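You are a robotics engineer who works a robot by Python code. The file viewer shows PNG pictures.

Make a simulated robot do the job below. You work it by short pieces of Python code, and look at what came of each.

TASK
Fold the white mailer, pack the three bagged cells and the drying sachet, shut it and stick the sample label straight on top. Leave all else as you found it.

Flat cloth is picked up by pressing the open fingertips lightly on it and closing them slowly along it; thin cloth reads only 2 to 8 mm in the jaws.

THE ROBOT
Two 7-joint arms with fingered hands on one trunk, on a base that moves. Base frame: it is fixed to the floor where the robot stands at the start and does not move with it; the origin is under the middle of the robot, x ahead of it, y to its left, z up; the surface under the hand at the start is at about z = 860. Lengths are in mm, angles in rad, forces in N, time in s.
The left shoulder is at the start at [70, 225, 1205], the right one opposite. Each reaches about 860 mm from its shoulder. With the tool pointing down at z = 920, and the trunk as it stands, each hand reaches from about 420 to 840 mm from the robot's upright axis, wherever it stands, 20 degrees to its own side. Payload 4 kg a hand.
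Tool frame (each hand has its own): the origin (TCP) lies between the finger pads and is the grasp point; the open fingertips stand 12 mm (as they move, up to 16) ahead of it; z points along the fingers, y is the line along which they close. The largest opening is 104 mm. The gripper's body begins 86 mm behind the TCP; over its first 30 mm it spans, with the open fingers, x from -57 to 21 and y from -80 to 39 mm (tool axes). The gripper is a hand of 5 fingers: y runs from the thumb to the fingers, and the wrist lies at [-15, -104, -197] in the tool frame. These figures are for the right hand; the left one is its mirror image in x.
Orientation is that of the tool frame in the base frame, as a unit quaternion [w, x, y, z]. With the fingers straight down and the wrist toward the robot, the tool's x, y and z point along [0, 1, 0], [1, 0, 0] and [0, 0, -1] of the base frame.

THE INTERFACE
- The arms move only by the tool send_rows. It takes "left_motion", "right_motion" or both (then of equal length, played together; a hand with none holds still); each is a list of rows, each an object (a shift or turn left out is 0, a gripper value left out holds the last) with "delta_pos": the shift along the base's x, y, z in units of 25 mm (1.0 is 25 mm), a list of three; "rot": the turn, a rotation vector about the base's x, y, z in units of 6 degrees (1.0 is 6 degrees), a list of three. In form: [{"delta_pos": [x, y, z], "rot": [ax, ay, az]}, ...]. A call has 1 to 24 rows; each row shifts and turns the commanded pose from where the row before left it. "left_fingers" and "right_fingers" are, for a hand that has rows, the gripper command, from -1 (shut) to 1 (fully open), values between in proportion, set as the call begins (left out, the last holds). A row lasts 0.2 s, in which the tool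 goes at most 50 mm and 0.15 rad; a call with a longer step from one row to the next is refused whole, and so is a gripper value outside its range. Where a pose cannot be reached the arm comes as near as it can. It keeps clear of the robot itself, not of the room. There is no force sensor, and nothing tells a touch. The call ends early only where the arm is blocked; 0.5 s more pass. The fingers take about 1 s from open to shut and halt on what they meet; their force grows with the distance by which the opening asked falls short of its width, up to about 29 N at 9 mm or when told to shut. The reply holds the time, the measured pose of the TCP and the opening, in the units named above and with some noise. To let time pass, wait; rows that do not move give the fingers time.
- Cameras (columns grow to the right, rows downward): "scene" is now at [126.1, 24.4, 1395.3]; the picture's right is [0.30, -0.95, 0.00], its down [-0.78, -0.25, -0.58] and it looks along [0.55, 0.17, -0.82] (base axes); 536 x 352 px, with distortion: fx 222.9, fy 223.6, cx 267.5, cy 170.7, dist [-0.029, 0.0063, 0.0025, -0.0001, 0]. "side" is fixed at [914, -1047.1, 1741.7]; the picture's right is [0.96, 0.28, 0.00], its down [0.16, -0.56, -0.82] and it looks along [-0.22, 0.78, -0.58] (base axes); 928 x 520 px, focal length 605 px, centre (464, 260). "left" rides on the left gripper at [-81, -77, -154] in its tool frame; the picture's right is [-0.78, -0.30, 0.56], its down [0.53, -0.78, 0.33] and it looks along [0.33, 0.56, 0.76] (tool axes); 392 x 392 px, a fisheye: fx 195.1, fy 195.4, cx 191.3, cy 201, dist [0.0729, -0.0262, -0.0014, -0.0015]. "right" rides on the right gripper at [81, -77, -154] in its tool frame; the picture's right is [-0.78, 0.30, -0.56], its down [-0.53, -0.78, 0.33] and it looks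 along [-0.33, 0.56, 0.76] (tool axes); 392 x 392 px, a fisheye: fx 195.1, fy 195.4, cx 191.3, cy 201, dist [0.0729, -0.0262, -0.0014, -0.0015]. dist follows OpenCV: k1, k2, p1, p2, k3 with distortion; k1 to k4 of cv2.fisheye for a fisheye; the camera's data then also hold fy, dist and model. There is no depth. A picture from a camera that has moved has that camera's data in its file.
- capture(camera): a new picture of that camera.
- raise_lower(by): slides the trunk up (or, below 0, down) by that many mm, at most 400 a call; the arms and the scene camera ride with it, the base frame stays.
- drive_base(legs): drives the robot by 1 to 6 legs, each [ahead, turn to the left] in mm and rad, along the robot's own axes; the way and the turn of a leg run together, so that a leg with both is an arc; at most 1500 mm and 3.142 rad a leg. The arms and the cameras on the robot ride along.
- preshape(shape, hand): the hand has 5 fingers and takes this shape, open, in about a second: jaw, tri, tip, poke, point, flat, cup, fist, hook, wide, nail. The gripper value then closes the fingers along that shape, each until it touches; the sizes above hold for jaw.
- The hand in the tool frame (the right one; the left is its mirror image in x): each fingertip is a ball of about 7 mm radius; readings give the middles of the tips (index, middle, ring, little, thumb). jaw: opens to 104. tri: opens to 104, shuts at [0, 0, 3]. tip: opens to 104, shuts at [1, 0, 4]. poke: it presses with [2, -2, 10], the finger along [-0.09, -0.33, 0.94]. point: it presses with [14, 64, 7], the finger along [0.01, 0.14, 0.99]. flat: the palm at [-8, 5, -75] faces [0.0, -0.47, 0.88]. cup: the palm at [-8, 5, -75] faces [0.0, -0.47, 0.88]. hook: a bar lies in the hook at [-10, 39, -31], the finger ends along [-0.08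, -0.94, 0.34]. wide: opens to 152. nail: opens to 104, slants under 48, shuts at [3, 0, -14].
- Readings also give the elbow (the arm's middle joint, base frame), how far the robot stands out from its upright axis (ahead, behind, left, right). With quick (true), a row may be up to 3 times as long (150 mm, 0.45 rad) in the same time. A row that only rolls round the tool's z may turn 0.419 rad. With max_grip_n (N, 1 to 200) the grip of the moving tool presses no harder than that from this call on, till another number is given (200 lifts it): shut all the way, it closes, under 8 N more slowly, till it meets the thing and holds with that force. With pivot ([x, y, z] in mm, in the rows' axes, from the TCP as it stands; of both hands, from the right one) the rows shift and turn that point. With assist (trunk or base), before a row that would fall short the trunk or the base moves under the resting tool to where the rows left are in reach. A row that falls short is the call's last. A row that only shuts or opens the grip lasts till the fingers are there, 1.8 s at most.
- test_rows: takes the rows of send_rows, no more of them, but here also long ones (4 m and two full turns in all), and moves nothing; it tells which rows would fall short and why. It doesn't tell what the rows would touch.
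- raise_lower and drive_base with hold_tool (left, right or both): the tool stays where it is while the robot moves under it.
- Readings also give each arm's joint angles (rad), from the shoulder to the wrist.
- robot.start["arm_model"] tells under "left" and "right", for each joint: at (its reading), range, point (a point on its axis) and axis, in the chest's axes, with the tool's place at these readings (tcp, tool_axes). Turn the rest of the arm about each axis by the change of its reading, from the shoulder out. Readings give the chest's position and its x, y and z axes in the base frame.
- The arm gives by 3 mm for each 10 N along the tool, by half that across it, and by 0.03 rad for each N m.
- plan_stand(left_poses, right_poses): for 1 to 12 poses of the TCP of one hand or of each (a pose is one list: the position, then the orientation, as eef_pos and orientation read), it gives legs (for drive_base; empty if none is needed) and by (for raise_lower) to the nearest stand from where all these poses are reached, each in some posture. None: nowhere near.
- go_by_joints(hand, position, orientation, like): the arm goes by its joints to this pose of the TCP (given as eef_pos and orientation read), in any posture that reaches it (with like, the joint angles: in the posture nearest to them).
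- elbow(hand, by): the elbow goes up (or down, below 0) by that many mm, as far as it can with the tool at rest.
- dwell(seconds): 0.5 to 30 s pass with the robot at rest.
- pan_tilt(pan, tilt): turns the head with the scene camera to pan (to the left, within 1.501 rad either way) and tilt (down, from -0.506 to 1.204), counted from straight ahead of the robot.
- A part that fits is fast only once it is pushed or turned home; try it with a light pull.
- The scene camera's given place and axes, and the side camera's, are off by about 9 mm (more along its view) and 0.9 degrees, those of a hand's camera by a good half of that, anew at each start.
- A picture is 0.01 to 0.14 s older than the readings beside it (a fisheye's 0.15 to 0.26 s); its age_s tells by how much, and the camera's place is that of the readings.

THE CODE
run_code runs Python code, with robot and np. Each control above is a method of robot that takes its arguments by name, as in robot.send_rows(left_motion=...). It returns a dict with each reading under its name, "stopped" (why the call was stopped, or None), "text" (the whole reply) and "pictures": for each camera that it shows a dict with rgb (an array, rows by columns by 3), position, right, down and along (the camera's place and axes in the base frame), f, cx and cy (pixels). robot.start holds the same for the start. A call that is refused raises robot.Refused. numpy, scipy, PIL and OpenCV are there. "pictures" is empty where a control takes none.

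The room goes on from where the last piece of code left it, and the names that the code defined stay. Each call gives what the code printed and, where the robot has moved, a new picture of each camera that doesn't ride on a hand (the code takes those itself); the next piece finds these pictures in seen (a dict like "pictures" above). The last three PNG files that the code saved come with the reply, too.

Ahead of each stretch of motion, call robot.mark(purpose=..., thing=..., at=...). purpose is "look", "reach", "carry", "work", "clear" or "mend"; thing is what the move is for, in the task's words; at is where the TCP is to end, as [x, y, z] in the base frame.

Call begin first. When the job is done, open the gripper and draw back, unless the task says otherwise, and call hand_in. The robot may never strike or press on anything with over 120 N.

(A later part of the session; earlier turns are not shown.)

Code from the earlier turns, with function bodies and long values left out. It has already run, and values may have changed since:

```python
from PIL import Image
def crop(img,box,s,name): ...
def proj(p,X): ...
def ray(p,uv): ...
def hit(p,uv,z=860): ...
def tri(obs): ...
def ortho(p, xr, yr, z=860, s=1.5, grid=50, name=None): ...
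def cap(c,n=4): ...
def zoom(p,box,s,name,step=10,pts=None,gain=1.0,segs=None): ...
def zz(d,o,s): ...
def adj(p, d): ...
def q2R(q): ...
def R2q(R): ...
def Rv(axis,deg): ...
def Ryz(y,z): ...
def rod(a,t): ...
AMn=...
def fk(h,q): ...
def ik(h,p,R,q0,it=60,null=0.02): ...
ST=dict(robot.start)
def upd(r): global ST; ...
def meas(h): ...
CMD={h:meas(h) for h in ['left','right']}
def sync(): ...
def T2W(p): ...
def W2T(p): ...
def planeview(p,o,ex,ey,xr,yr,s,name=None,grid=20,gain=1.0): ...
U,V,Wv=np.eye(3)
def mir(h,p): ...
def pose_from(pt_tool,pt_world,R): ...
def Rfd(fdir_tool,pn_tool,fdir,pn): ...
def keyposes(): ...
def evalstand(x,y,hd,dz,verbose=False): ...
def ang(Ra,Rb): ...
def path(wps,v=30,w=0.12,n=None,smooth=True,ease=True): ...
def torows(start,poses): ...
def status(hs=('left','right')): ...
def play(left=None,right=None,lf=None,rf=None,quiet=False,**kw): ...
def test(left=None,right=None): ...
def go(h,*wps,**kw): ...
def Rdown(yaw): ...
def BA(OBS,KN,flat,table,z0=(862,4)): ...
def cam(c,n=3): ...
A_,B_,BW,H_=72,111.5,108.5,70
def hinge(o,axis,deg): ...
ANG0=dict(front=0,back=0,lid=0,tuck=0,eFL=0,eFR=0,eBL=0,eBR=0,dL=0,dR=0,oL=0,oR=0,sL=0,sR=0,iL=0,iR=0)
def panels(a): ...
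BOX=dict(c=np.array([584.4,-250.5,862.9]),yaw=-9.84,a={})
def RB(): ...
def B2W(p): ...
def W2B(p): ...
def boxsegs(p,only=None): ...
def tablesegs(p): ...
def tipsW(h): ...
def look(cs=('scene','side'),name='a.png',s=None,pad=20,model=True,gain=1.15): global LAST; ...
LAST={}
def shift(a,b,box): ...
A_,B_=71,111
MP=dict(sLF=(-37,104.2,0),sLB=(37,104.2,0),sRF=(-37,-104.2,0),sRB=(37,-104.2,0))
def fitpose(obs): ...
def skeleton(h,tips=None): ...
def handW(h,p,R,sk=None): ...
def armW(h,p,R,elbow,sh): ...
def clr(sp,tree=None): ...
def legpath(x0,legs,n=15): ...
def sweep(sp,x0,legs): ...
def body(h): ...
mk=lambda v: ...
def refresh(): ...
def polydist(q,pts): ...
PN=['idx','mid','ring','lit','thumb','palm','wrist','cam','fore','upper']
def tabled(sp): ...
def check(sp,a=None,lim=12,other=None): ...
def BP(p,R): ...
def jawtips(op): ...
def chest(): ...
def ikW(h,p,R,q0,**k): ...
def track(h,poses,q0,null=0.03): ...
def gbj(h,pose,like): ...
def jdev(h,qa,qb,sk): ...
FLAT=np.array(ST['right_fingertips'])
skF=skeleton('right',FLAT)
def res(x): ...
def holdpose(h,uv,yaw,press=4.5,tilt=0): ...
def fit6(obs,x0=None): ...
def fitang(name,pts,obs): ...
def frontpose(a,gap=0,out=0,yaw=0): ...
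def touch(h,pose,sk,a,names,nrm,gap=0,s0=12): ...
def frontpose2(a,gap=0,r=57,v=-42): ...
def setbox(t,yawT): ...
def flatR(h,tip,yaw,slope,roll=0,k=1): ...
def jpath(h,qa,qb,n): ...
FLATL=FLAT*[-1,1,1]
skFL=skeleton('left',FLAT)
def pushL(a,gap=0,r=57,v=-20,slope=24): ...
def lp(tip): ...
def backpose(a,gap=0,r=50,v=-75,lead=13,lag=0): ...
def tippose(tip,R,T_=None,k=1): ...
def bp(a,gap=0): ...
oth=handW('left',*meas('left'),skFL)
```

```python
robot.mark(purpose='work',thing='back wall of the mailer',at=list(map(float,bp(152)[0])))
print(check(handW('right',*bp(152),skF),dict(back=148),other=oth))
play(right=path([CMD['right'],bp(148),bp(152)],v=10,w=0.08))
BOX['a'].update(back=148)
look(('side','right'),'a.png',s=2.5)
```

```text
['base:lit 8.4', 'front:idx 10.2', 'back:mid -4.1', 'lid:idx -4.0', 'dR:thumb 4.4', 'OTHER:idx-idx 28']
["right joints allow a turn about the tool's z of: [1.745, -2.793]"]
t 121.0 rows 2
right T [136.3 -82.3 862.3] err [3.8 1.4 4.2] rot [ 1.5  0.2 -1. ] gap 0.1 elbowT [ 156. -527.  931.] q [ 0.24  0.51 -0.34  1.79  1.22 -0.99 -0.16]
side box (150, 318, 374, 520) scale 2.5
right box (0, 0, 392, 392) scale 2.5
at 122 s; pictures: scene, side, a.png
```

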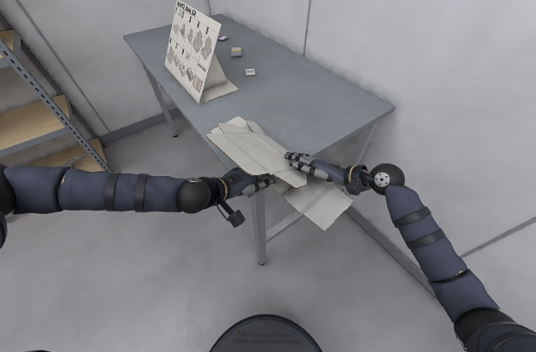

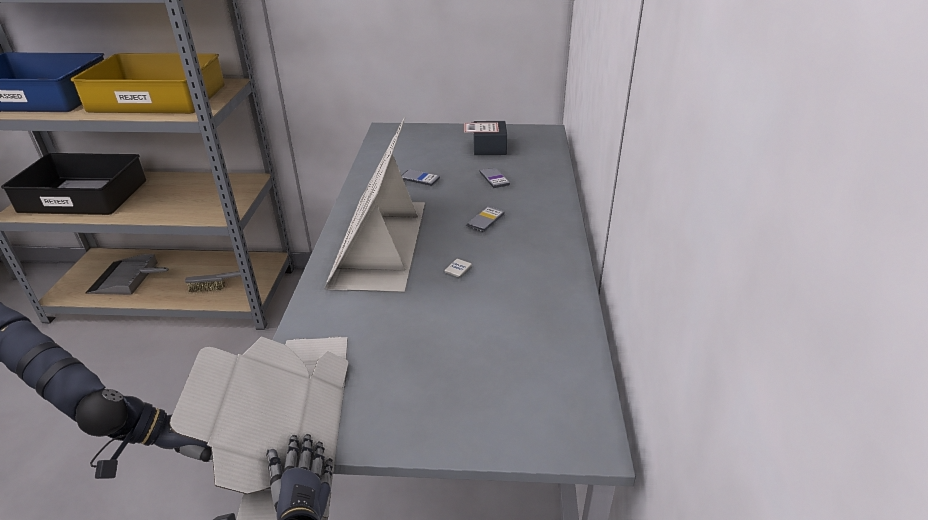

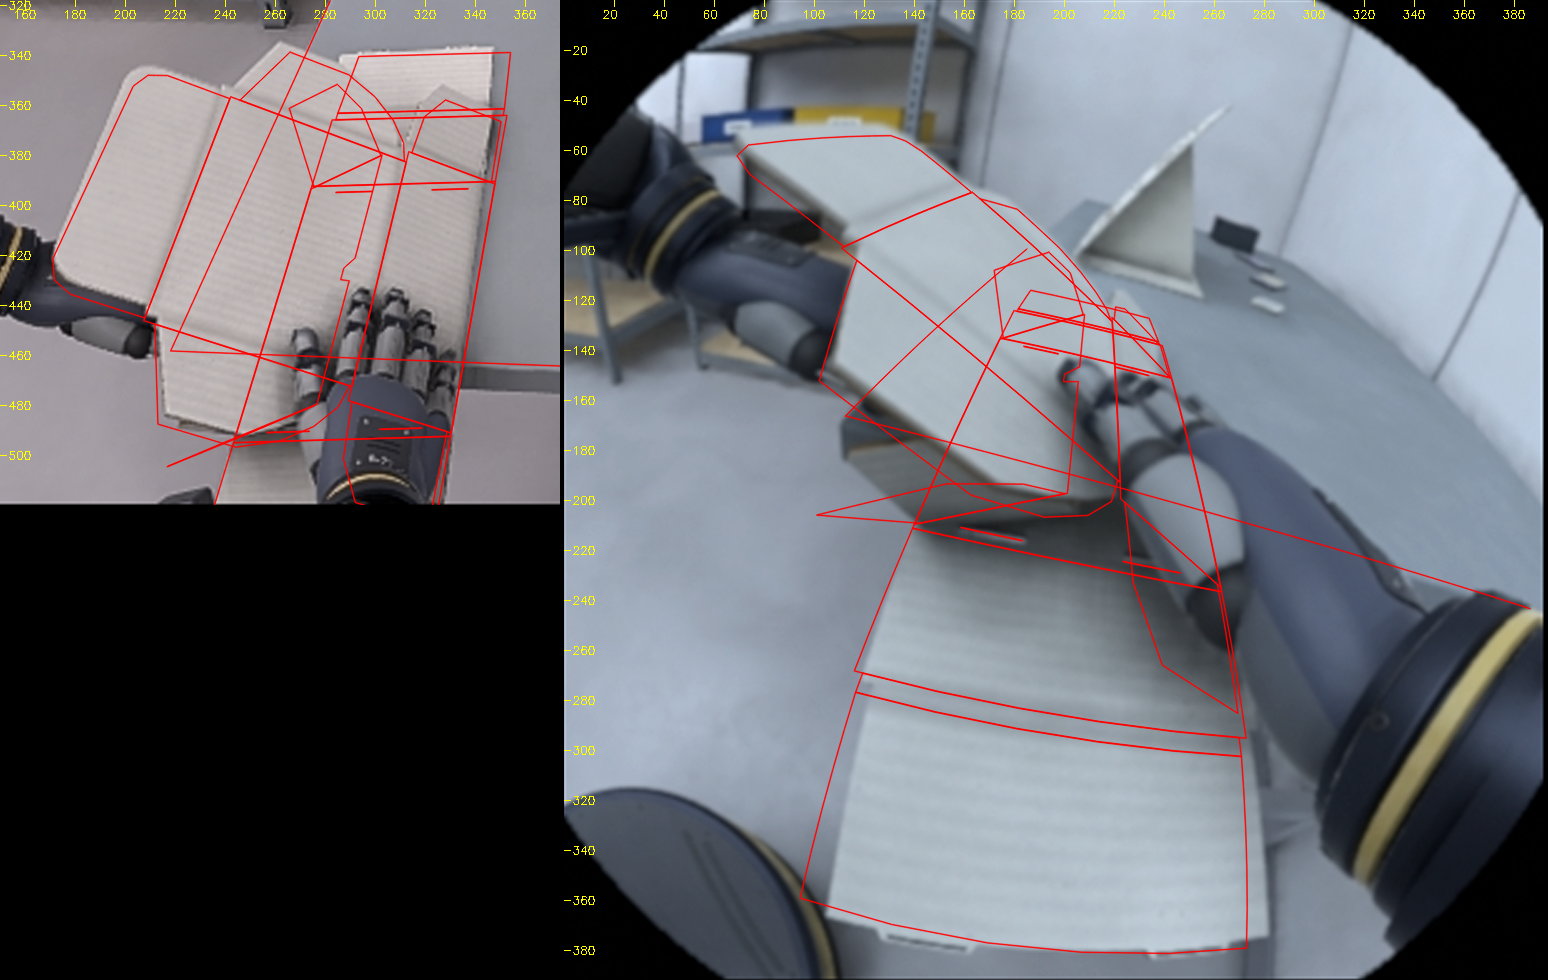

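```python
print(MP)
qs={c:cam(c) for c in ('scene','side','left','right')}
a=zoom(qs['scene'],(300,175,365,240),10,None,step=10)
b=zoom(qs['side'],(280,325,360,390),10,None,step=10)
Image.fromarray(np.hstack([a,b])).save('a.png')
a=zoom(qs['right'],(80,330,300,392),6,None,step=10)
b=zoom(qs['left'],(260,45,370,130),6,None,step=10)
H=max(a.shape[0],b.shape[0]); Image.fromarray(np.hstack([np.pad(i,((0,H-i.shape[0]),(0,4),(0,0))) for i in (a,b)])).save('b.png')
```

```text
{'sLF': (-37, 104.2, 0), 'sLB': (37, 104.2, 0), 'sRF': (-37, -104.2, 0), 'sRB': (37, -104.2, 0), 'BR': (72.3, -108.6, 0), 'FR': (-72.5, -108.8, 0), 'FL': (-72.3, 108.6, 0), 'iRF': (-64.7, -257.3, 0), 'iRB': (64.7, -257.3, 0), 'eBR1': (123.3, -173.7, 0), 'dR1': (250, -161.2, 0), 'dL1': (250, 161, 0), 'iLB': (64.5, 257.5, 0), 'BL': (72.3, 108.6, 0)}
at 123 s; pictures: a.png, b.png
```

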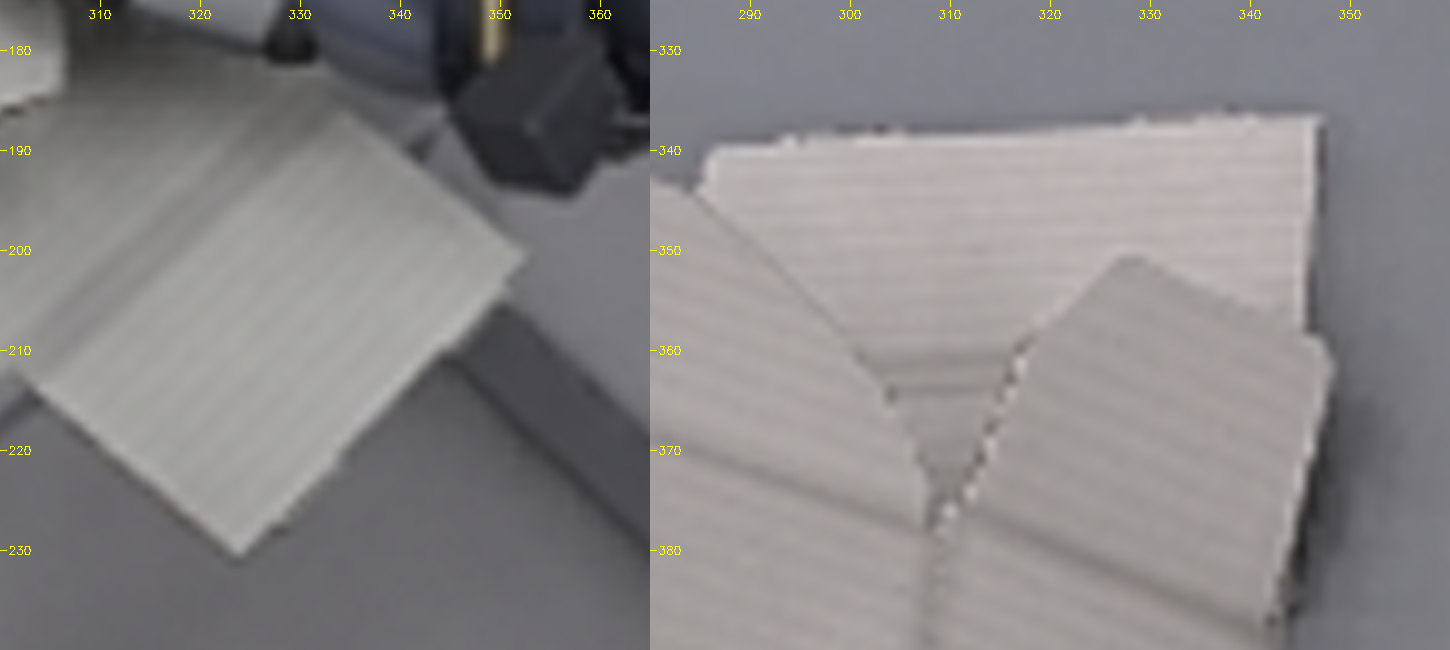

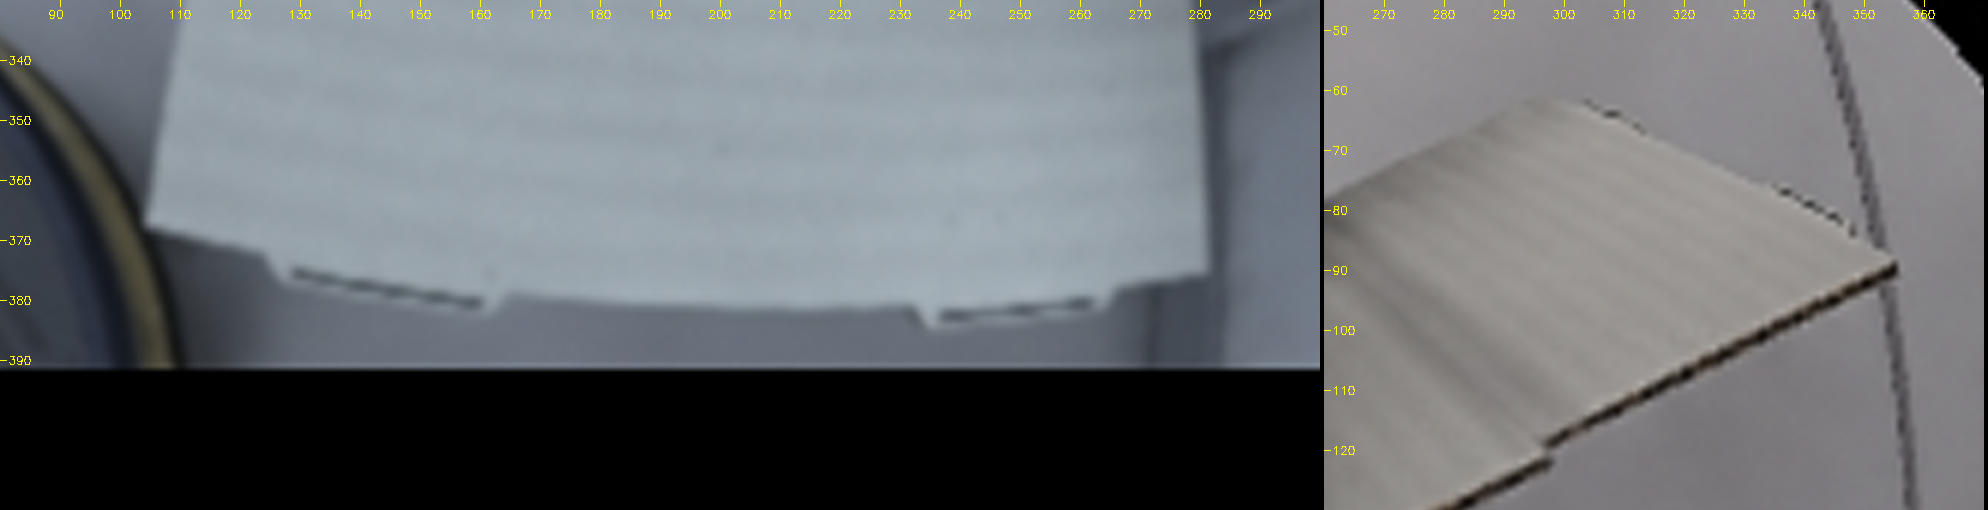

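```python
MP['iLF']=(-64.5,257.5,0)
obs=[(qs['scene'],{'iRF':(323.7,230.5),'iRB':(352.3,200.3)}),(qs['side'],{'iLB':(347.2,336.6),'iLF':(285.8,339.4)}),
     (qs['right'],{'iRF':(104,367.5),'iRB':(281.3,375.5)}),(qs['left'],{'iRF':(355.3,89.5),'iRB':(296.5,60.5)})]
x=fitpose(obs)
for o in obs: 
    print({k:W2T(hit(o[0],uv,862)).round(1) for k,uv in o[1].items()})
BOX['c'][:2]=x[:2]; BOX['yaw']=x[2]
def holdJ(h,uv,yaw,press,op=104,tilt=0):
    t=jawtips(op)*([1,1,1] if h=='right' else [-1,1,1]); R=Rv(Wv,BOX['yaw']+yaw+1e-9)@Ryz(U,-Wv)
    f=t[1]; th=t[4]; a=np.degrees(np.arctan2(f[2]-th[2],f[1]-th[1])); R=R@Rv(U,-a+tilt+1e-9)
    low=(t@R.T)[:,2].min(); p=B2W([uv[0],uv[1],0]); p[2]=863+7-low-press; return p,R
skJL=skeleton('left',jawtips(104)); skJR=skeleton('right',jawtips(104))
A1=dict(front=79,back=77,eFL=-35,eFR=-35)
qL=ST['left_joint angles']
for uv,yaw in (((-5,50),-20),((-5,50),-35),((-5,50),-50),((-5,45),-70)):
    p,R=holdJ('left',uv,yaw,0)
    tr=track('left',path([CMD['left'],(p+[0,0,90],R),(p,R)]),qL)
    print(uv,yaw,check(handW('left',p,R,skJL),A1,lim=20),'ep',max(t[1] for t in tr).round(1),'marg',min(t[4] for t in tr).round(2),tr[-1][0].round(2),W2T(tr[-1][3][3]).round())
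print(AMn['left']['rng'].round(2))
```

```text
rms 1.66 T [128.2  48.6   0. ] yawT 7.15
{'iRF': array([  95.1, -215.6,  862. ]), 'iRB': array([ 221.9, -199.1,  862. ])}
{'iLB': array([160., 315., 862.]), 'iLF': array([ 30.1, 301. , 862. ])}
{'iRF': array([  95.4, -216.8,  862. ]), 'iRB': array([ 224.3, -200.3,  862. ])}
{'iRF': array([  93.5, -209. ,  862. ]), 'iRB': array([ 225.3, -193.5,  862. ])}
(-5, 50) -20 ['base:thumb -0.5', 'front:thumb 2.6', 'back:ring 5.1', 'TABLE:thumb 2.5'] ep 0.0 marg 0.2 [ 1.42  0.36 -1.78  1.11  1.93 -0.68 -0.6 ] [-275.   70. 1158.]
(-5, 50) -35 ['base:thumb -0.5', 'front:thumb 9.6', 'back:lit 3.4', 'lid:lit 18.5', 'oL:thumb 19.2', 'TABLE:thumb 2.5'] ep 61.5 marg 0.03 [ 1.64  0.17 -2.34  0.92 -0.23  0.72  1.78] [-221.   49. 1216.]
(-5, 50) -50 ['base:thumb -0.5', 'front:thumb 19.9', 'back:lit 5.1', 'lid:lit 17.9', 'oL:thumb 8.6', 'TABLE:thumb 2.5'] ep 49.7 marg 0.03 [ 1.54  0.1  -2.26  0.66 -0.26  1.03  1.56] [-199.   35. 1186.]
(-5, 45) -70 ['base:thumb -0.5', 'back:lit 14.4', 'oL:thumb 4.2', 'TABLE:thumb 2.5'] ep 36.7 marg 0.03 [ 1.43 -0.01 -2.02  0.36 -0.52  1.39  1.31] [-170.    8. 1153.]
[[-1.15  2.97]
 [-0.4   2.57]
 [-2.57  2.57]
 [ 0.03  2.51]
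 [-2.86  2.86]
 [-2.01  2.01]
 [-3.    3.  ]]
at 123 s; pictures: none, as the robot has not moved
```

```python
x=fitpose(obs[:3]); BOX['c'][:2]=x[:2]; BOX['yaw']=x[2]
for uv,yaw,op in (((-2,50),-15,94),((-4,50),-25,96),((-5,50),-35,100),((-5,50),-50,104)):
    p,R=holdJ('left',uv,yaw,0,op)
    q,ep,er,pts=ikW('left',p,R,[1.42,0.36,-1.78,1.11,1.93,-0.68,-0.6])
    print(uv,yaw,check(handW('left',p,R,skeleton('left',jawtips(op))),A1,lim=20),round(ep,1),q.round(2),W2T(pts[3]).round())
# release path of the front wall
oth=None
for a in (150,135,120,105,90,78,70):
    p,R=pushL(a); print(a,W2B(p).round(),W2B(p+R@FLATL[1]).round())
print(W2B(CMD['left'][0]).round(),W2B(CMD['left'][0]+CMD['left'][1]@FLATL[1]).round(), (RB().T@CMD['left'][1]).round(2))
```

```text
rms 0.89 T [128.1  47.2   0. ] yawT 7.08
(-2, 50) -15 ['base:thumb -0.5', 'front:thumb 8.7', 'back:ring 7.5', 'TABLE:thumb 2.5'] 0.0 [ 1.45  0.36 -1.83  1.16  1.86 -0.62 -0.43] [-275.   71. 1166.]
(-4, 50) -25 ['base:thumb -0.5', 'front:thumb 9.0', 'back:lit 7.1', 'TABLE:thumb 2.5'] 0.0 [ 1.39  0.34 -1.72  1.06  1.97 -0.76 -0.75] [-270.   66. 1150.]
(-5, 50) -35 ['base:thumb -0.5', 'front:thumb 11.2', 'back:lit 4.8', 'lid:lit 18.9', 'TABLE:thumb 2.5'] 0.0 [ 1.36  0.3  -1.64  0.93  2.05 -0.91 -1.02] [-257.   59. 1140.]
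(-5, 50) -50 ['base:thumb -0.5', 'front:thumb 19.9', 'back:lit 5.1', 'lid:lit 17.9', 'oL:thumb 8.6', 'TABLE:thumb 2.5'] 0.0 [ 1.34  0.17 -1.57  0.67  2.13 -1.16 -1.38] [-221.   39. 1133.]
150 [-122.  -49.   -6.] [-26. -20.  36.]
135 [-132.  -49.    4.] [-37. -20.  46.]
120 [-145.  -49.   12.] [-50. -20.  54.]
105 [-160.  -49.   15.] [-64. -20.  57.]
90 [-175.  -49.   15.] [-80. -20.  57.]
78 [-187.  -49.   12.] [-91. -20.  54.]
70 [-194.  -49.    9.] [-98. -20.  51.]
[-125.  -46.  -30.] [-29. -19.  12.] [[-0.14  0.97  0.22]
 [ 0.99  0.14 -0.02]
 [-0.05  0.21 -0.98]]
at 123 s; pictures: none, as the robot has not moved
```

```python
Rr=path([CMD['right']]+[bp(a) for a in (140,125,110,95,80,68)],v=28,w=0.14)
ph,Rh=holdJ('left',(-2,50),-15,0,94)
top=(ph+RB()@[-22,-4,92],Rh)
wl=[CMD['left'],lp([-29,-19,33]),lp([-37,-20,46]),lp([-51,-20,55]),lp([-66,-20,59]),lp([-82,-19,61]),lp([-90,-14,80])]
mid=(B2W([-125,5,75]),Rv(Wv,-5)@lp([0,0,0])[1])
Ll=path(wl+[mid,top],v=26,w=0.12)
tr=track('left',Ll+path([top,(ph,Rh)]),ST['left_joint angles'])
for (p,R),t in zip(Ll+path([top,(ph,Rh)]),tr): print(W2B(p).round(),t[0].round(2),round(t[1],1),check(handW('left',p,R,skFL),dict(front=79,back=77,eFL=-35,eFR=-35),lim=8))
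print(len(Rr),len(Ll))
test(left=Ll+path([top,(ph,Rh)]))
```

```text
[-124.  -47.  -17.] [ 1.28  0.73 -1.89  2.01  0.27 -0.7   1.3 ] 0.0 ['front:ring -9.3']
[-134.  -49.    5.] [ 1.32  0.77 -1.88  2.08  0.31 -0.74  1.29] 0.0 ['front:idx -9.0']
[-157.  -49.   16.] [ 1.33  0.84 -1.87  2.16  0.32 -0.75  1.27] 0.0 ['front:idx -8.5']
[-180.  -47.   21.] [ 1.32  0.92 -1.87  2.23  0.31 -0.74  1.25] 0.0 ['front:mid -7.4']
[-184.  -41.   43.] [ 1.38  0.96 -1.87  2.26  0.4  -0.73  1.19] 0.0 []
[-170.  -29.   56.] [ 1.44  0.95 -1.87  2.21  0.51 -0.68  1.11] 0.0 []
[-148.  -11.   66.] [ 1.51  0.9  -1.88  2.12  0.65 -0.61  1.01] 0.0 []
[-126.    4.   75.] [ 1.56  0.85 -1.9   2.02  0.78 -0.55  0.91] 0.0 []
[-106.   16.   83.] [ 1.68  0.77 -1.99  1.9   1.05 -0.47  0.69] 0.0 []
[-84.  26.  90.] [ 1.77  0.67 -2.07  1.77  1.39 -0.42  0.38] 0.0 []
[-61.  35.  97.] [ 1.76  0.59 -2.03  1.62  1.7  -0.48  0.03] 0.0 []
[-37.  43. 103.] [ 1.7   0.51 -1.93  1.46  1.86 -0.61 -0.21] 0.0 []
[-24.  46. 105.] [ 1.66  0.47 -1.87  1.36  1.9  -0.69 -0.3 ] 0.0 []
[-21.  47.  93.] [ 1.63  0.46 -1.86  1.34  1.88 -0.69 -0.31] 0.0 ['lid:mid 5.4']
[-16.  48.  70.] [ 1.58  0.44 -1.84  1.3   1.86 -0.67 -0.33] 0.0 ['lid:mid -5.1']
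[-10.  49.  47.] [ 1.52  0.41 -1.82  1.25  1.84 -0.66 -0.36] 0.0 ['back:mid -4.2', 'lid:ring -7.6']
[-5. 50. 24.] [ 1.46  0.38 -1.8   1.19  1.83 -0.64 -0.4 ] 0.0 ['back:mid -7.9', 'lid:ring -3.1']
[-2. 50. 13.] [ 1.43  0.37 -1.79  1.16  1.82 -0.64 -0.42] 0.0 ['back:mid -8.3', 'lid:ring 2.8']
12 13
every row is in reach
left fingertips at the last pose, as now bent (base frame): [[508.0, -427.0, 901.0], [516.0, -403.0, 895.0], [506.0, -382.0, 899.0], [481.0, -362.0, 911.0], [471.0, -458.0, 922.0]]
at 123 s; pictures: scene, side
```

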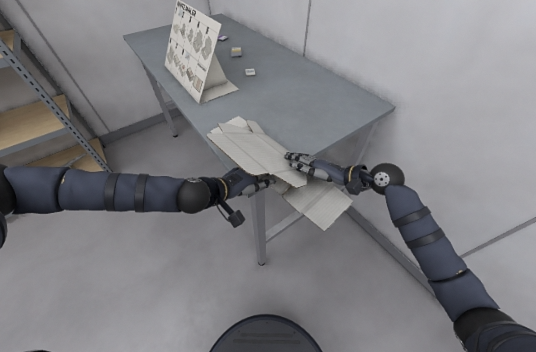

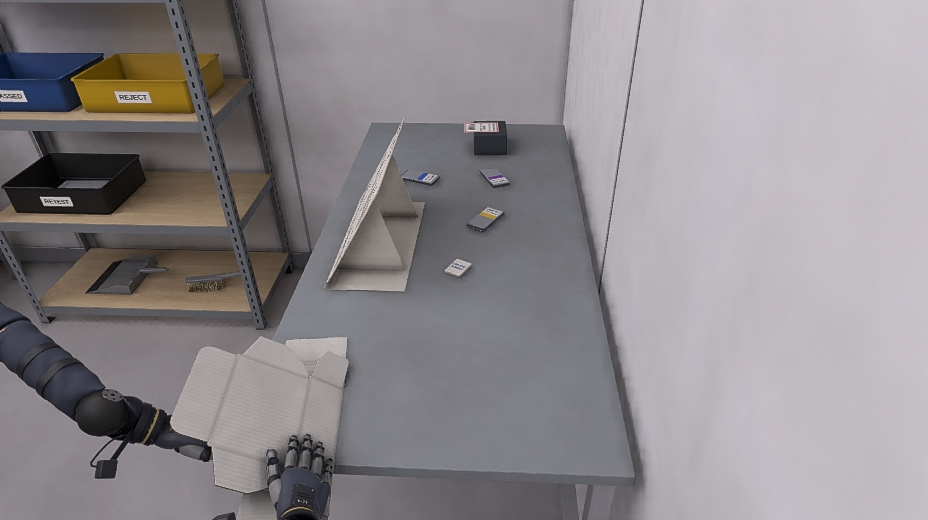

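```python
Rr=path([CMD['right']]+[bp(a) for a in (140,125,110,95,84,76)],v=28,w=0.14)
robot.mark(purpose='clear',thing='back wall of the mailer',at=list(map(float,Rr[-1][0])))
play(right=Rr)
top=(ph+RB()@[-30,-4,92],Rh)
Ll=path(wl+[mid,top],v=28,w=0.12)
robot.mark(purpose='reach',thing='floor of the mailer, to hold it down',at=list(map(float,ph)))
play(left=Ll)
upd(robot.preshape(shape='jaw',hand='left'))
BOX['a']=dict(front=79,back=77,eFL=-35,eFR=-35)
status()
look(('scene','side'),'a.png')
look(('left','right'),'b.png',s=2)
```

```text
["right joints allow a turn about the tool's z of: [1.92, -0.873]"]
t 126.5 rows 11
right T [186.7 -84.1 937. ] err [0.4 1.1 1. ] rot [-0. -0.  0.] gap 0.1 elbowT [ 150. -462.  929.] q [ 0.39  0.35 -0.12  1.14  2.05 -1.39  0.09]
["left joints allow a turn about the tool's z of: [1.222, -0.175]"]
t 129.4 rows 12
left T [ 92.3  91.  966.2] err [ 1.7  2.  -0.2] rot [-0.3  0.3 -0. ] gap 0.0 elbowT [-313.   85. 1244.] q [ 1.71  0.47 -1.95  1.38  1.97 -0.65 -0.32]
left T [ 91.   89.6 965.9] err [ 0.4  0.7 -0.5] rot [-0.3  0.2  0.3] gap 99.7 elbowT [-313.   85. 1244.] q [ 1.71  0.47 -1.95  1.39  1.97 -0.65 -0.32]
right T [185.7 -84.5 936. ] err [-0.6  0.7 -0. ] rot [ 0.  -0.  -0.1] gap 0.1 elbowT [ 147. -458.  928.] q [ 0.39  0.35 -0.12  1.14  2.05 -1.4   0.08]
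scene box (188, 34, 373, 251) scale 3.687
side box (178, 269, 378, 520) scale 3.187
left box (0, 0, 392, 392) scale 2
right box (0, 0, 392, 392) scale 2
at 130 s; pictures: scene, side, a.png, b.png
```

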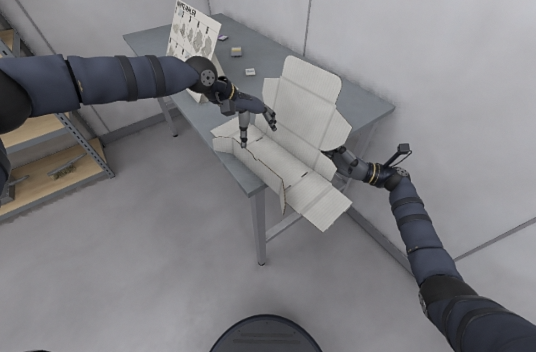

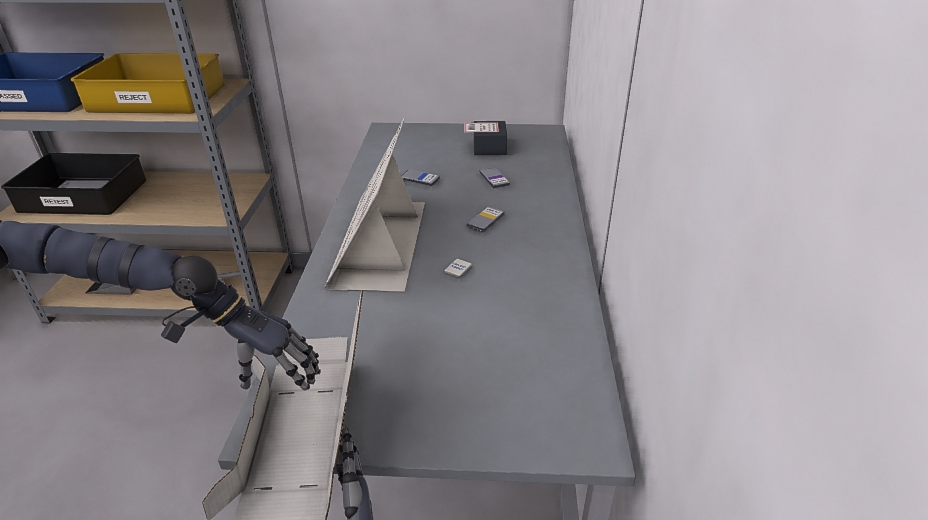

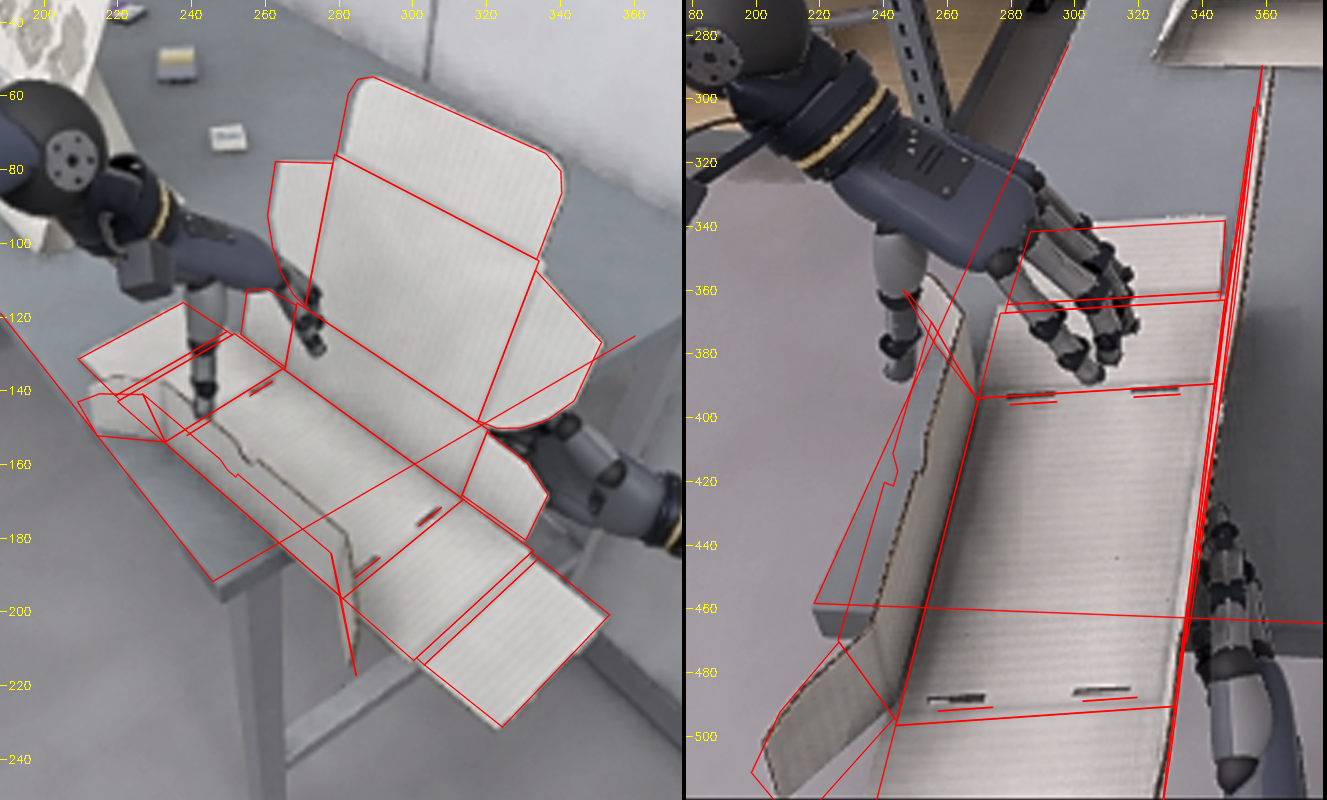

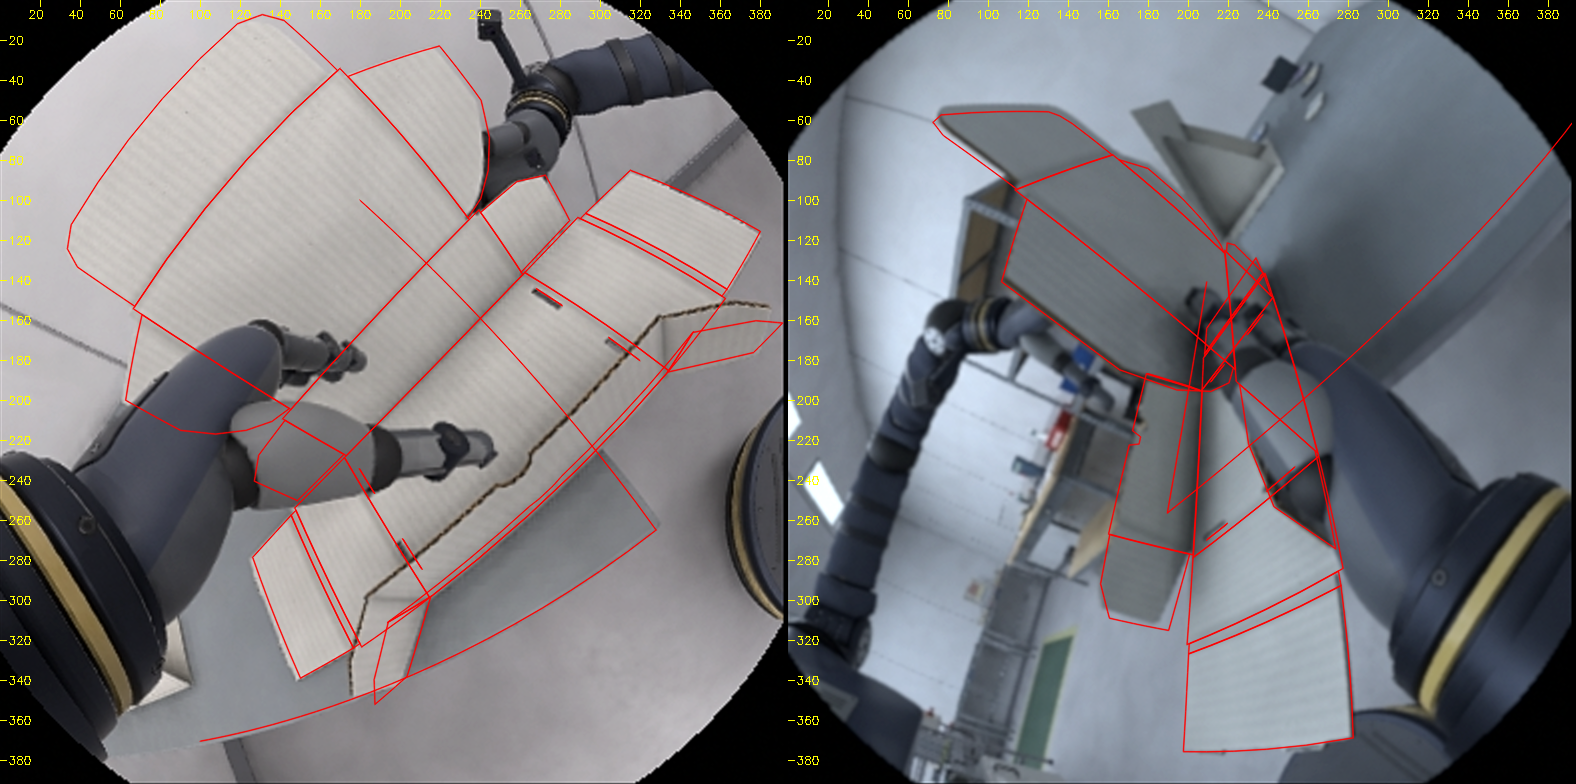

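```python
qs=dict(LAST)
fitang('front',[('front',1),('front',6),('front',1)],[(qs['left'],(330.5,158.5)),(qs['left'],(183.5,298.5)),(qs['scene'],(282.3,179))])
fitang('eFR',[('eFR',2),('eFR',2)],[(qs['left'],(384,153)),(qs['side'],(202,503))])
BOX['a']['eFL']=BOX['a']['eFR']; BOX['a']['back']=76
for uv,yaw,op in (((0,50),-15,94),((0,50),-20,94),((2,50),-15,90)):
    p,R=holdJ('left',uv,yaw,0,op); print(uv,yaw,op,check(handW('left',p,R,skeleton('left',jawtips(op))),lim=20))
print(ST['left_fingertips'],ST['right_fingertips'])
def paddle(tip,yaw,slope,roll=90,h='right'): return flatR(h,tip,yaw,slope,roll)
def earpt(n,a,s,r,off=8.5,wall=None):
    """point beside ear n (outer face) at ear angle a: s along the ear, r up the wall"""
    A={**BOX['a'],n:a}
    if wall is not None: A['front' if n[1]=='F' else 'back']=wall
    sg=1 if n[2]=='L' else -1; A={**ANG0,**A}
    M=(hinge([-A_,0,0],V,A['front']) if n[1]=='F' else hinge([A_,0,0],-V,A['back']))@hinge([0,sg*BW,0],sg*U,a)
    return (M@np.array([(-1 if n[1]=='F' else 1)*(71+r),sg*(BW+s),-off,1]))[:3]
for a in (0,30,60,90,120,150): print(a,earpt('eBR',a,47,28).round(),earpt('eFR',a,47,28).round())
```

```text
front [93.7] [ 2.  -3.1  1.8 -1.   0.3  0.7]
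eFR [-39.6] [2.  0.5 0.9 1.9]
(0, 50) -15 94 ['base:thumb -0.5', 'front:thumb 8.8', 'back:ring 5.7', 'TABLE:thumb 2.5']
(0, 50) -20 94 ['base:thumb -0.5', 'front:thumb 10.2', 'back:ring 4.9', 'TABLE:thumb 2.5']
(2, 50) -15 90 ['base:thumb -0.5', 'front:thumb 12.7', 'back:ring 5.6', 'TABLE:thumb 2.5']
[[-6.8, 57.4, 3.6], [11.3, 61.1, 4.0], [28.7, 62.8, -1.1], [44.4, 58.1, -20.1], [-6.9, -54.0, 4.5]] [[11.5, 95.8, -23.7], [-10.9, 105.1, -20.2], [-31.9, 98.4, -24.6], [-54.9, 73.2, -33.0], [40.5, 56.1, -47.2]]
0 [  86. -156.   25.] [ -78. -156.   28.]
30 [  62. -153.   31.] [ -53. -153.   27.]
60 [  42. -139.   36.] [ -33. -139.   26.]
90 [  32. -117.   39.] [ -22. -117.   25.]
120 [ 34. -92.  38.] [-24. -92.  25.]
150 [ 48. -72.  35.] [-38. -72.  26.]
at 130 s; pictures: none, as the robot has not moved
```

```python
def earpose(h,n,a,s,r,yaw,slope,roll,wall=None,gap=0,sk=None,verbose=False):
    sk=(skF if h=='right' else skFL) if sk is None else sk
    pt=earpt(n,a,s,r,wall=wall); nrm=earpt(n,a,s,r,off=9.5,wall=wall)-pt
    A={n:a}
    if wall is not None: A['front' if n[1]=='F' else 'back']=wall
    P=touch(h,flatR(h,pt,yaw,slope,roll),sk,A,[n],nrm,gap,s0=10)
    if verbose:
        b=handW(h,*P,sk); bb=W2B(b[:,:3]); d=polydist(panels({**BOX['a'],**A})[n],bb)-b[:,3]; i=d.argmin()
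        print(n,a,'contact',PN[int(b[i,4])],bb[i].round(),check(b,A,lim=9))
    return P
EB=[(0,46,27,104,26,85,76),(30,48,27,100,26,80,78),(60,48,25,96,26,75,78),(90,47,24,92,26,70,76),(120,46,24,90,26,65,72),(150,45,25,90,26,62,68)]
PB=[earpose('right','eBR',a,s,r,y,sl,ro,wall=wl_,verbose=True) for a,s,r,y,sl,ro,wl_ in EB]
tr=track('right',path([CMD['right']]+PB),ST['right_joint angles'])
for t in tr[::2]: print(t[0].round(2),round(t[1],1),round(t[4],2),W2T(t[3][3]).round())
print(AMn['right']['rng'].round(2).tolist())
```

```text
eBR 0 contact idx [  92. -154.   47.] ['eBR:idx 0.0']
eBR 30 contact idx [  62. -159.   53.] ['eBR:idx 0.0', 'oR:ring 5.3', 'sR:ring 8.0', 'iR:lit 0.2']
eBR 60 contact idx [  35. -145.   56.] ['eBR:idx 0.0', 'oR:lit 4.7', 'sR:lit -0.8', 'iR:lit -1.8']
eBR 90 contact idx [  21. -117.   59.] ['eBR:idx -0.0', 'oR:lit 1.6']
eBR 120 contact mid [ 36. -93.  36.] ['eBR:mid -0.0', 'oR:lit 4.0']
eBR 150 contact ring [ 59. -91.  22.] ['base:lit 9.0', 'eBR:ring -0.0', 'oR:lit 3.5']
[ 0.37  0.39 -0.12  1.18  2.03 -1.4   0.11] 0.0 0.61 [ 154. -478.  931.]
[ 0.28  0.55 -0.12  1.39  1.93 -1.36  0.22] 0.0 0.65 [ 171. -532.  942.]
[ 0.2   0.69 -0.13  1.6   1.81 -1.31  0.35] 0.0 0.69 [ 186. -576.  962.]
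[ 0.05  0.74 -0.11  1.89  1.65 -1.14  0.46] 0.0 0.63 [ 171. -615.  964.]
[ 0.08  0.68 -0.24  2.01  1.37 -1.02  0.61] 0.0 0.5 [ 164. -597.  951.]
[ 0.23  0.63 -0.34  1.91  1.27 -1.03  0.56] 0.0 0.6 [ 174. -557.  948.]
[[-1.15, 2.97], [-0.4, 2.57], [-2.57, 2.57], [0.03, 2.51], [-2.86, 2.86], [-2.01, 2.01], [-3.0, 3.0]]
at 130 s; pictures: none, as the robot has not moved
```

```python
EB=[(0,46,32,104,26,85,76),(30,48,29,100,33,85,78),(60,48,20,96,43,80,78),(90,47,14,92,50,72,76),(120,45,14,90,50,66,73),(150,42,15,90,50,62,70)]
PB=[earpose('right','eBR',a,s,r,y,sl,ro,wall=wl_,verbose=True) for a,s,r,y,sl,ro,wl_ in EB]
EF=[(-40,40,24,70,55,90,94),(0,44,24,74,55,90,96),(40,46,24,80,55,90,97),(80,44,24,86,55,95,95),(115,42,24,90,55,105,91),(150,38,24,92,55,115,86)]
PF=[earpose('right','eFR',a,s,r,y,sl,ro,wall=wl_,verbose=True) for a,s,r,y,sl,ro,wl_ in EF]
for P in PB+PF: print(W2B(P[0]+P[1]@FLAT[1]).round(),end=' ')
print()
P1=[paddle([5,-135,28],88,52,80),paddle([-55,-192,30],80,52,90),paddle([-112,-182,28],72,54,90)]
pp=path([CMD['right']]+PB+P1+PF)
tr=track('right',pp,ST['right_joint angles'])
for P,t in list(zip(pp,tr))[::2]: print(W2B(P[0]+P[1]@FLAT[1]).round(),t[0].round(2),round(t[1],1),round(t[4],2),W2T(t[3][3]).round())
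```

```text
eBR 0 contact idx [  93. -154.   52.] ['eBR:idx -0.0']
eBR 30 contact idx [  65. -156.   55.] ['eBR:idx 0.0', 'oR:ring 9.0', 'iR:lit 4.4']
eBR 60 contact idx [  38. -143.   50.] ['eBR:idx -0.0', 'oR:ring 8.4', 'iR:lit 8.1']
eBR 90 contact idx [  19. -117.   47.] ['eBR:idx -0.0']
eBR 120 contact mid [ 34. -93.  26.] ['eBR:mid -0.0']
eBR 150 contact mid [ 49. -76.  24.] ['eBR:mid 0.0']
eFR -40 contact ring [-120. -158.   38.] ['eFR:ring -0.0']
eFR 0 contact mid [ -77. -153.   25.] ['eFR:mid -0.0']
eFR 40 contact idx [ -50. -140.   44.] ['eFR:idx 0.0', 'oR:ring 8.3']
eFR 80 contact idx [ -28. -124.   42.] ['eFR:idx -0.0', 'oR:ring 7.2']
eFR 115 contact idx [-20. -95.  45.] ['eFR:idx 0.0']
eFR 150 contact mid [-46. -80.  26.] ['front:ring 8.7', 'eFR:mid -0.0']
[  97. -155.   27.] [  69. -159.   30.] [  45. -151.   26.] [  29. -127.   25.] [ 34. -93.  26.] [ 49. -76.  24.] [-110. -127.   27.] [ -77. -153.   25.] [ -51. -154.   22.] [ -30. -138.   20.] [ -25. -108.   23.] [-46. -80.  26.] 
[ 96. -63.  48.] [ 0.37  0.4  -0.11  1.19  2.03 -1.4   0.11] 0.0 0.61 [ 153. -480.  930.]
[  99. -116.   34.] [ 0.26  0.56 -0.11  1.41  1.94 -1.36  0.22] 0.0 0.65 [ 170. -539.  942.]
[  97. -150.   27.] [ 0.2   0.7  -0.12  1.61  1.81 -1.32  0.36] 0.0 0.69 [ 187. -578.  964.]
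[  63. -158.   29.] [ 0.17  0.81 -0.2   1.91  1.6  -1.21  0.73] 0.0 0.61 [ 199. -602.  983.]
[  33. -139.   26.] [ 0.37  0.79 -0.43  2.03  1.33 -1.31  1.05] 0.0 0.48 [ 221. -561.  993.]
[ 41. -84.  25.] [ 0.59  0.66 -0.6   1.9   1.2  -1.4   1.02] 0.0 0.61 [ 228. -493.  995.]
[  35. -102.   24.] [ 0.54  0.69 -0.58  1.97  1.2  -1.38  1.19] 0.0 0.55 [ 227. -509.  993.]
[  -7. -150.   29.] [ 0.39  0.77 -0.52  2.22  1.15 -1.34  1.54] 0.0 0.29 [ 219. -554.  989.]
[ -56. -192.   30.] [ 0.21  0.79 -0.5   2.47  0.92 -1.32  1.91] 0.0 0.04 [ 197. -590.  977.]
[-110. -182.   28.] [ 0.26  0.56 -0.72  2.48  0.58 -1.55  2.18] 27.4 0.03 [ 159. -536.  934.]
[-110. -128.   27.] [ 0.38  0.38 -0.79  2.38  0.53 -1.62  2.2 ] 0.0 0.13 [ 141. -469.  924.]
[ -72. -153.   24.] [ 0.35  0.56 -0.65  2.39  0.75 -1.5   2.05] 0.0 0.12 [ 176. -518.  945.]
[ -29. -134.   20.] [ 0.41  0.64 -0.55  2.2   1.05 -1.39  1.82] 0.0 0.31 [ 202. -523.  967.]
[-34. -90.  25.] [ 0.49  0.51 -0.57  2.08  1.03 -1.38  1.97] 0.0 0.43 [ 189. -477.  957.]
at 130 s; pictures: none, as the robot has not moved
```

```python
ph,Rh=holdJ('left',(0,50),-17,9.5,94)
p0,_=holdJ('left',(0,50),-17,-4,94)
Ll=path([CMD['left'],(B2W([-6,49,78]),Rh),(p0,Rh)],v=24)+path([(p0,Rh),(ph,Rh)],v=7,ease=False)
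pre=earpose('right','eBR',0,46,32,104,26,85,wall=76,gap=5)
Rr=path([CMD['right'],paddle([103,-90,42],105,12,80),pre],n=len(Ll))
for P in Rr: print(check(handW('right',*P,skF),lim=3),end=' ')
for P in Ll: print(check(handW('left',*P,skeleton('left',jawtips(94))),lim=3),end=' ')
robot.mark(purpose='reach',thing='floor of the mailer (left hand) and back right ear (right hand)',at=list(map(float,pre[0])))
play(left=Ll,right=Rr,lf=2*94/104-1)
print(ST['left_fingertips'])
look(('scene','side'),'a.png')
```

```text
['back:mid 2.7', 'lid:idx 1.3'] [] ['dR:thumb 0.2'] ['dR:thumb -3.7'] ['back:idx 2.5', 'lid:idx 2.6', 'dR:thumb -7.7'] ['dR:thumb -2.5'] [] [] [] ['front:thumb 2.5'] ['front:thumb 1.8'] [] [] [] ['base:thumb -3.2', 'TABLE:thumb -0.2'] ['base:idx -8.2', 'TABLE:thumb -7.0'] ["left joints allow a turn about the tool's z of: [0.698, -0.175]", "right joints allow a turn about the tool's z of: [2.443, -1.571]"]
t 133.2 rows 8
left T [123.8  98.9 872.3] err [1.9 2.1 7.4] rot [ 0.2 -0.3 -0.1] gap 96.1 elbowT [-265.   72. 1172.] q [ 1.48  0.33 -1.9   1.12  2.   -0.6  -0.54]
right T [ 196.  -182.3  922.3] err [-0.5 -0.5 -0.6] rot [-0.  -0.2 -0. ] gap 0.1 elbowT [ 196. -578.  967.] q [ 0.21  0.72 -0.13  1.63  1.78 -1.32  0.38]
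[[-5.7, 50.8, 4.8], [10.8, 53.6, 4.0], [28.3, 55.0, 0.5], [42.3, 54.2, -18.0], [-0.3, -53.4, 3.3]]
scene box (189, 34, 373, 250) scale 3.704
side box (182, 269, 381, 520) scale 3.187
at 133 s; pictures: scene, side, a.png
```

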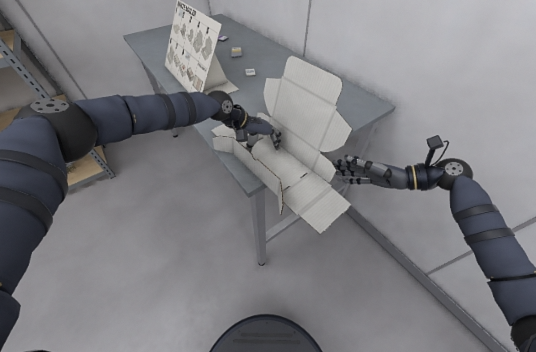

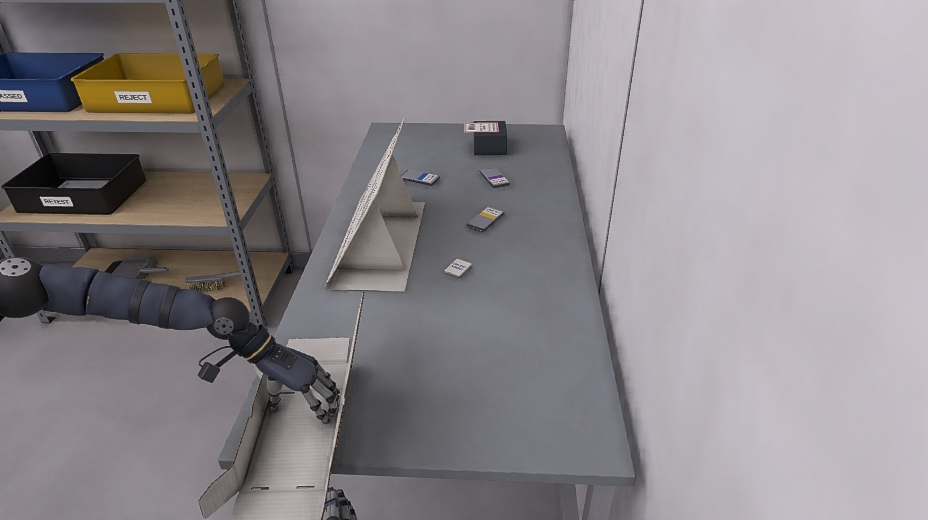

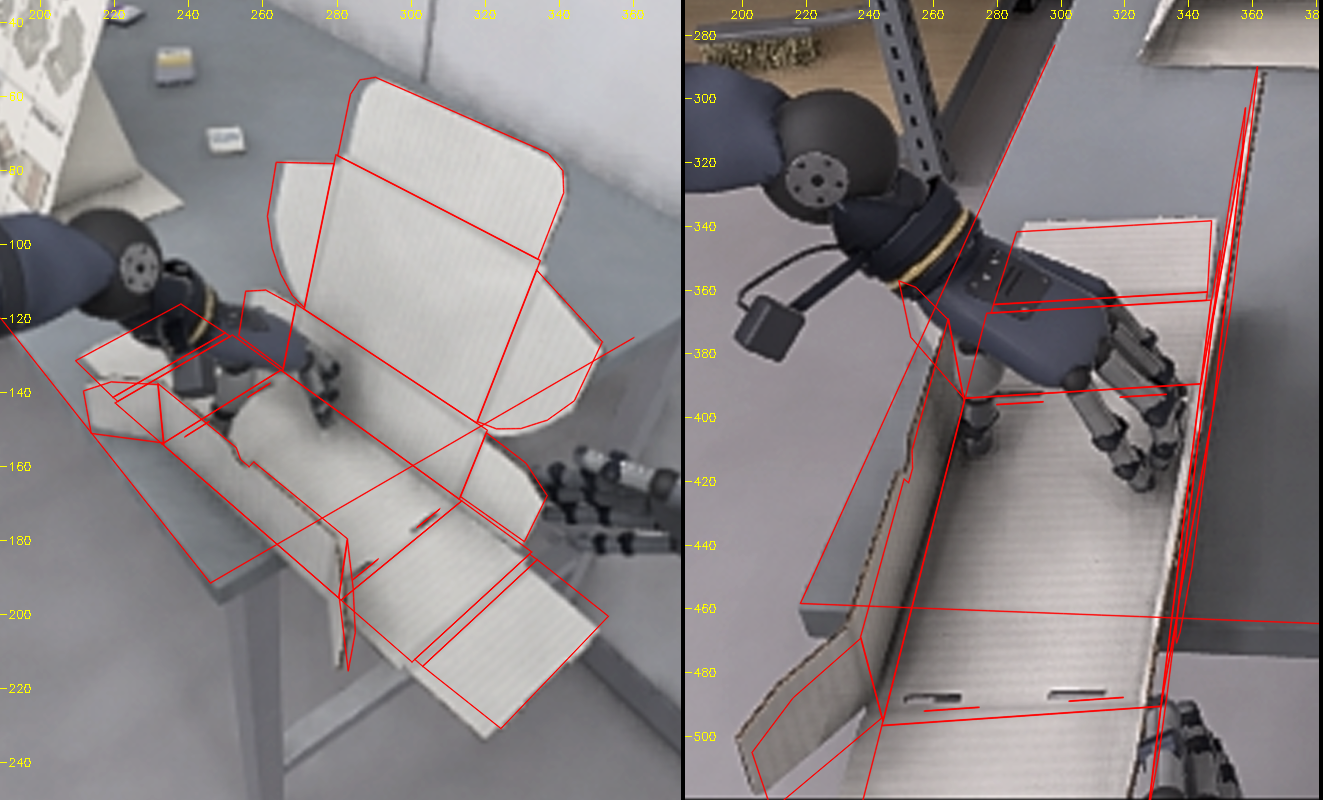

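```python
qs={c:cam(c) for c in ('scene','side','left','right')}
a=zoom(qs['scene'],(275,165,365,240),9,None,step=10)
b=zoom(qs['side'],(280,325,360,400),9,None,step=10)
Image.fromarray(np.hstack([a,b])).save('a.png')
look(('left','right'),'b.png',s=2.3)
```

```text
left box (0, 0, 392, 392) scale 2.3
right box (0, 0, 392, 392) scale 2.3
at 133 s; pictures: a.png, b.png
```

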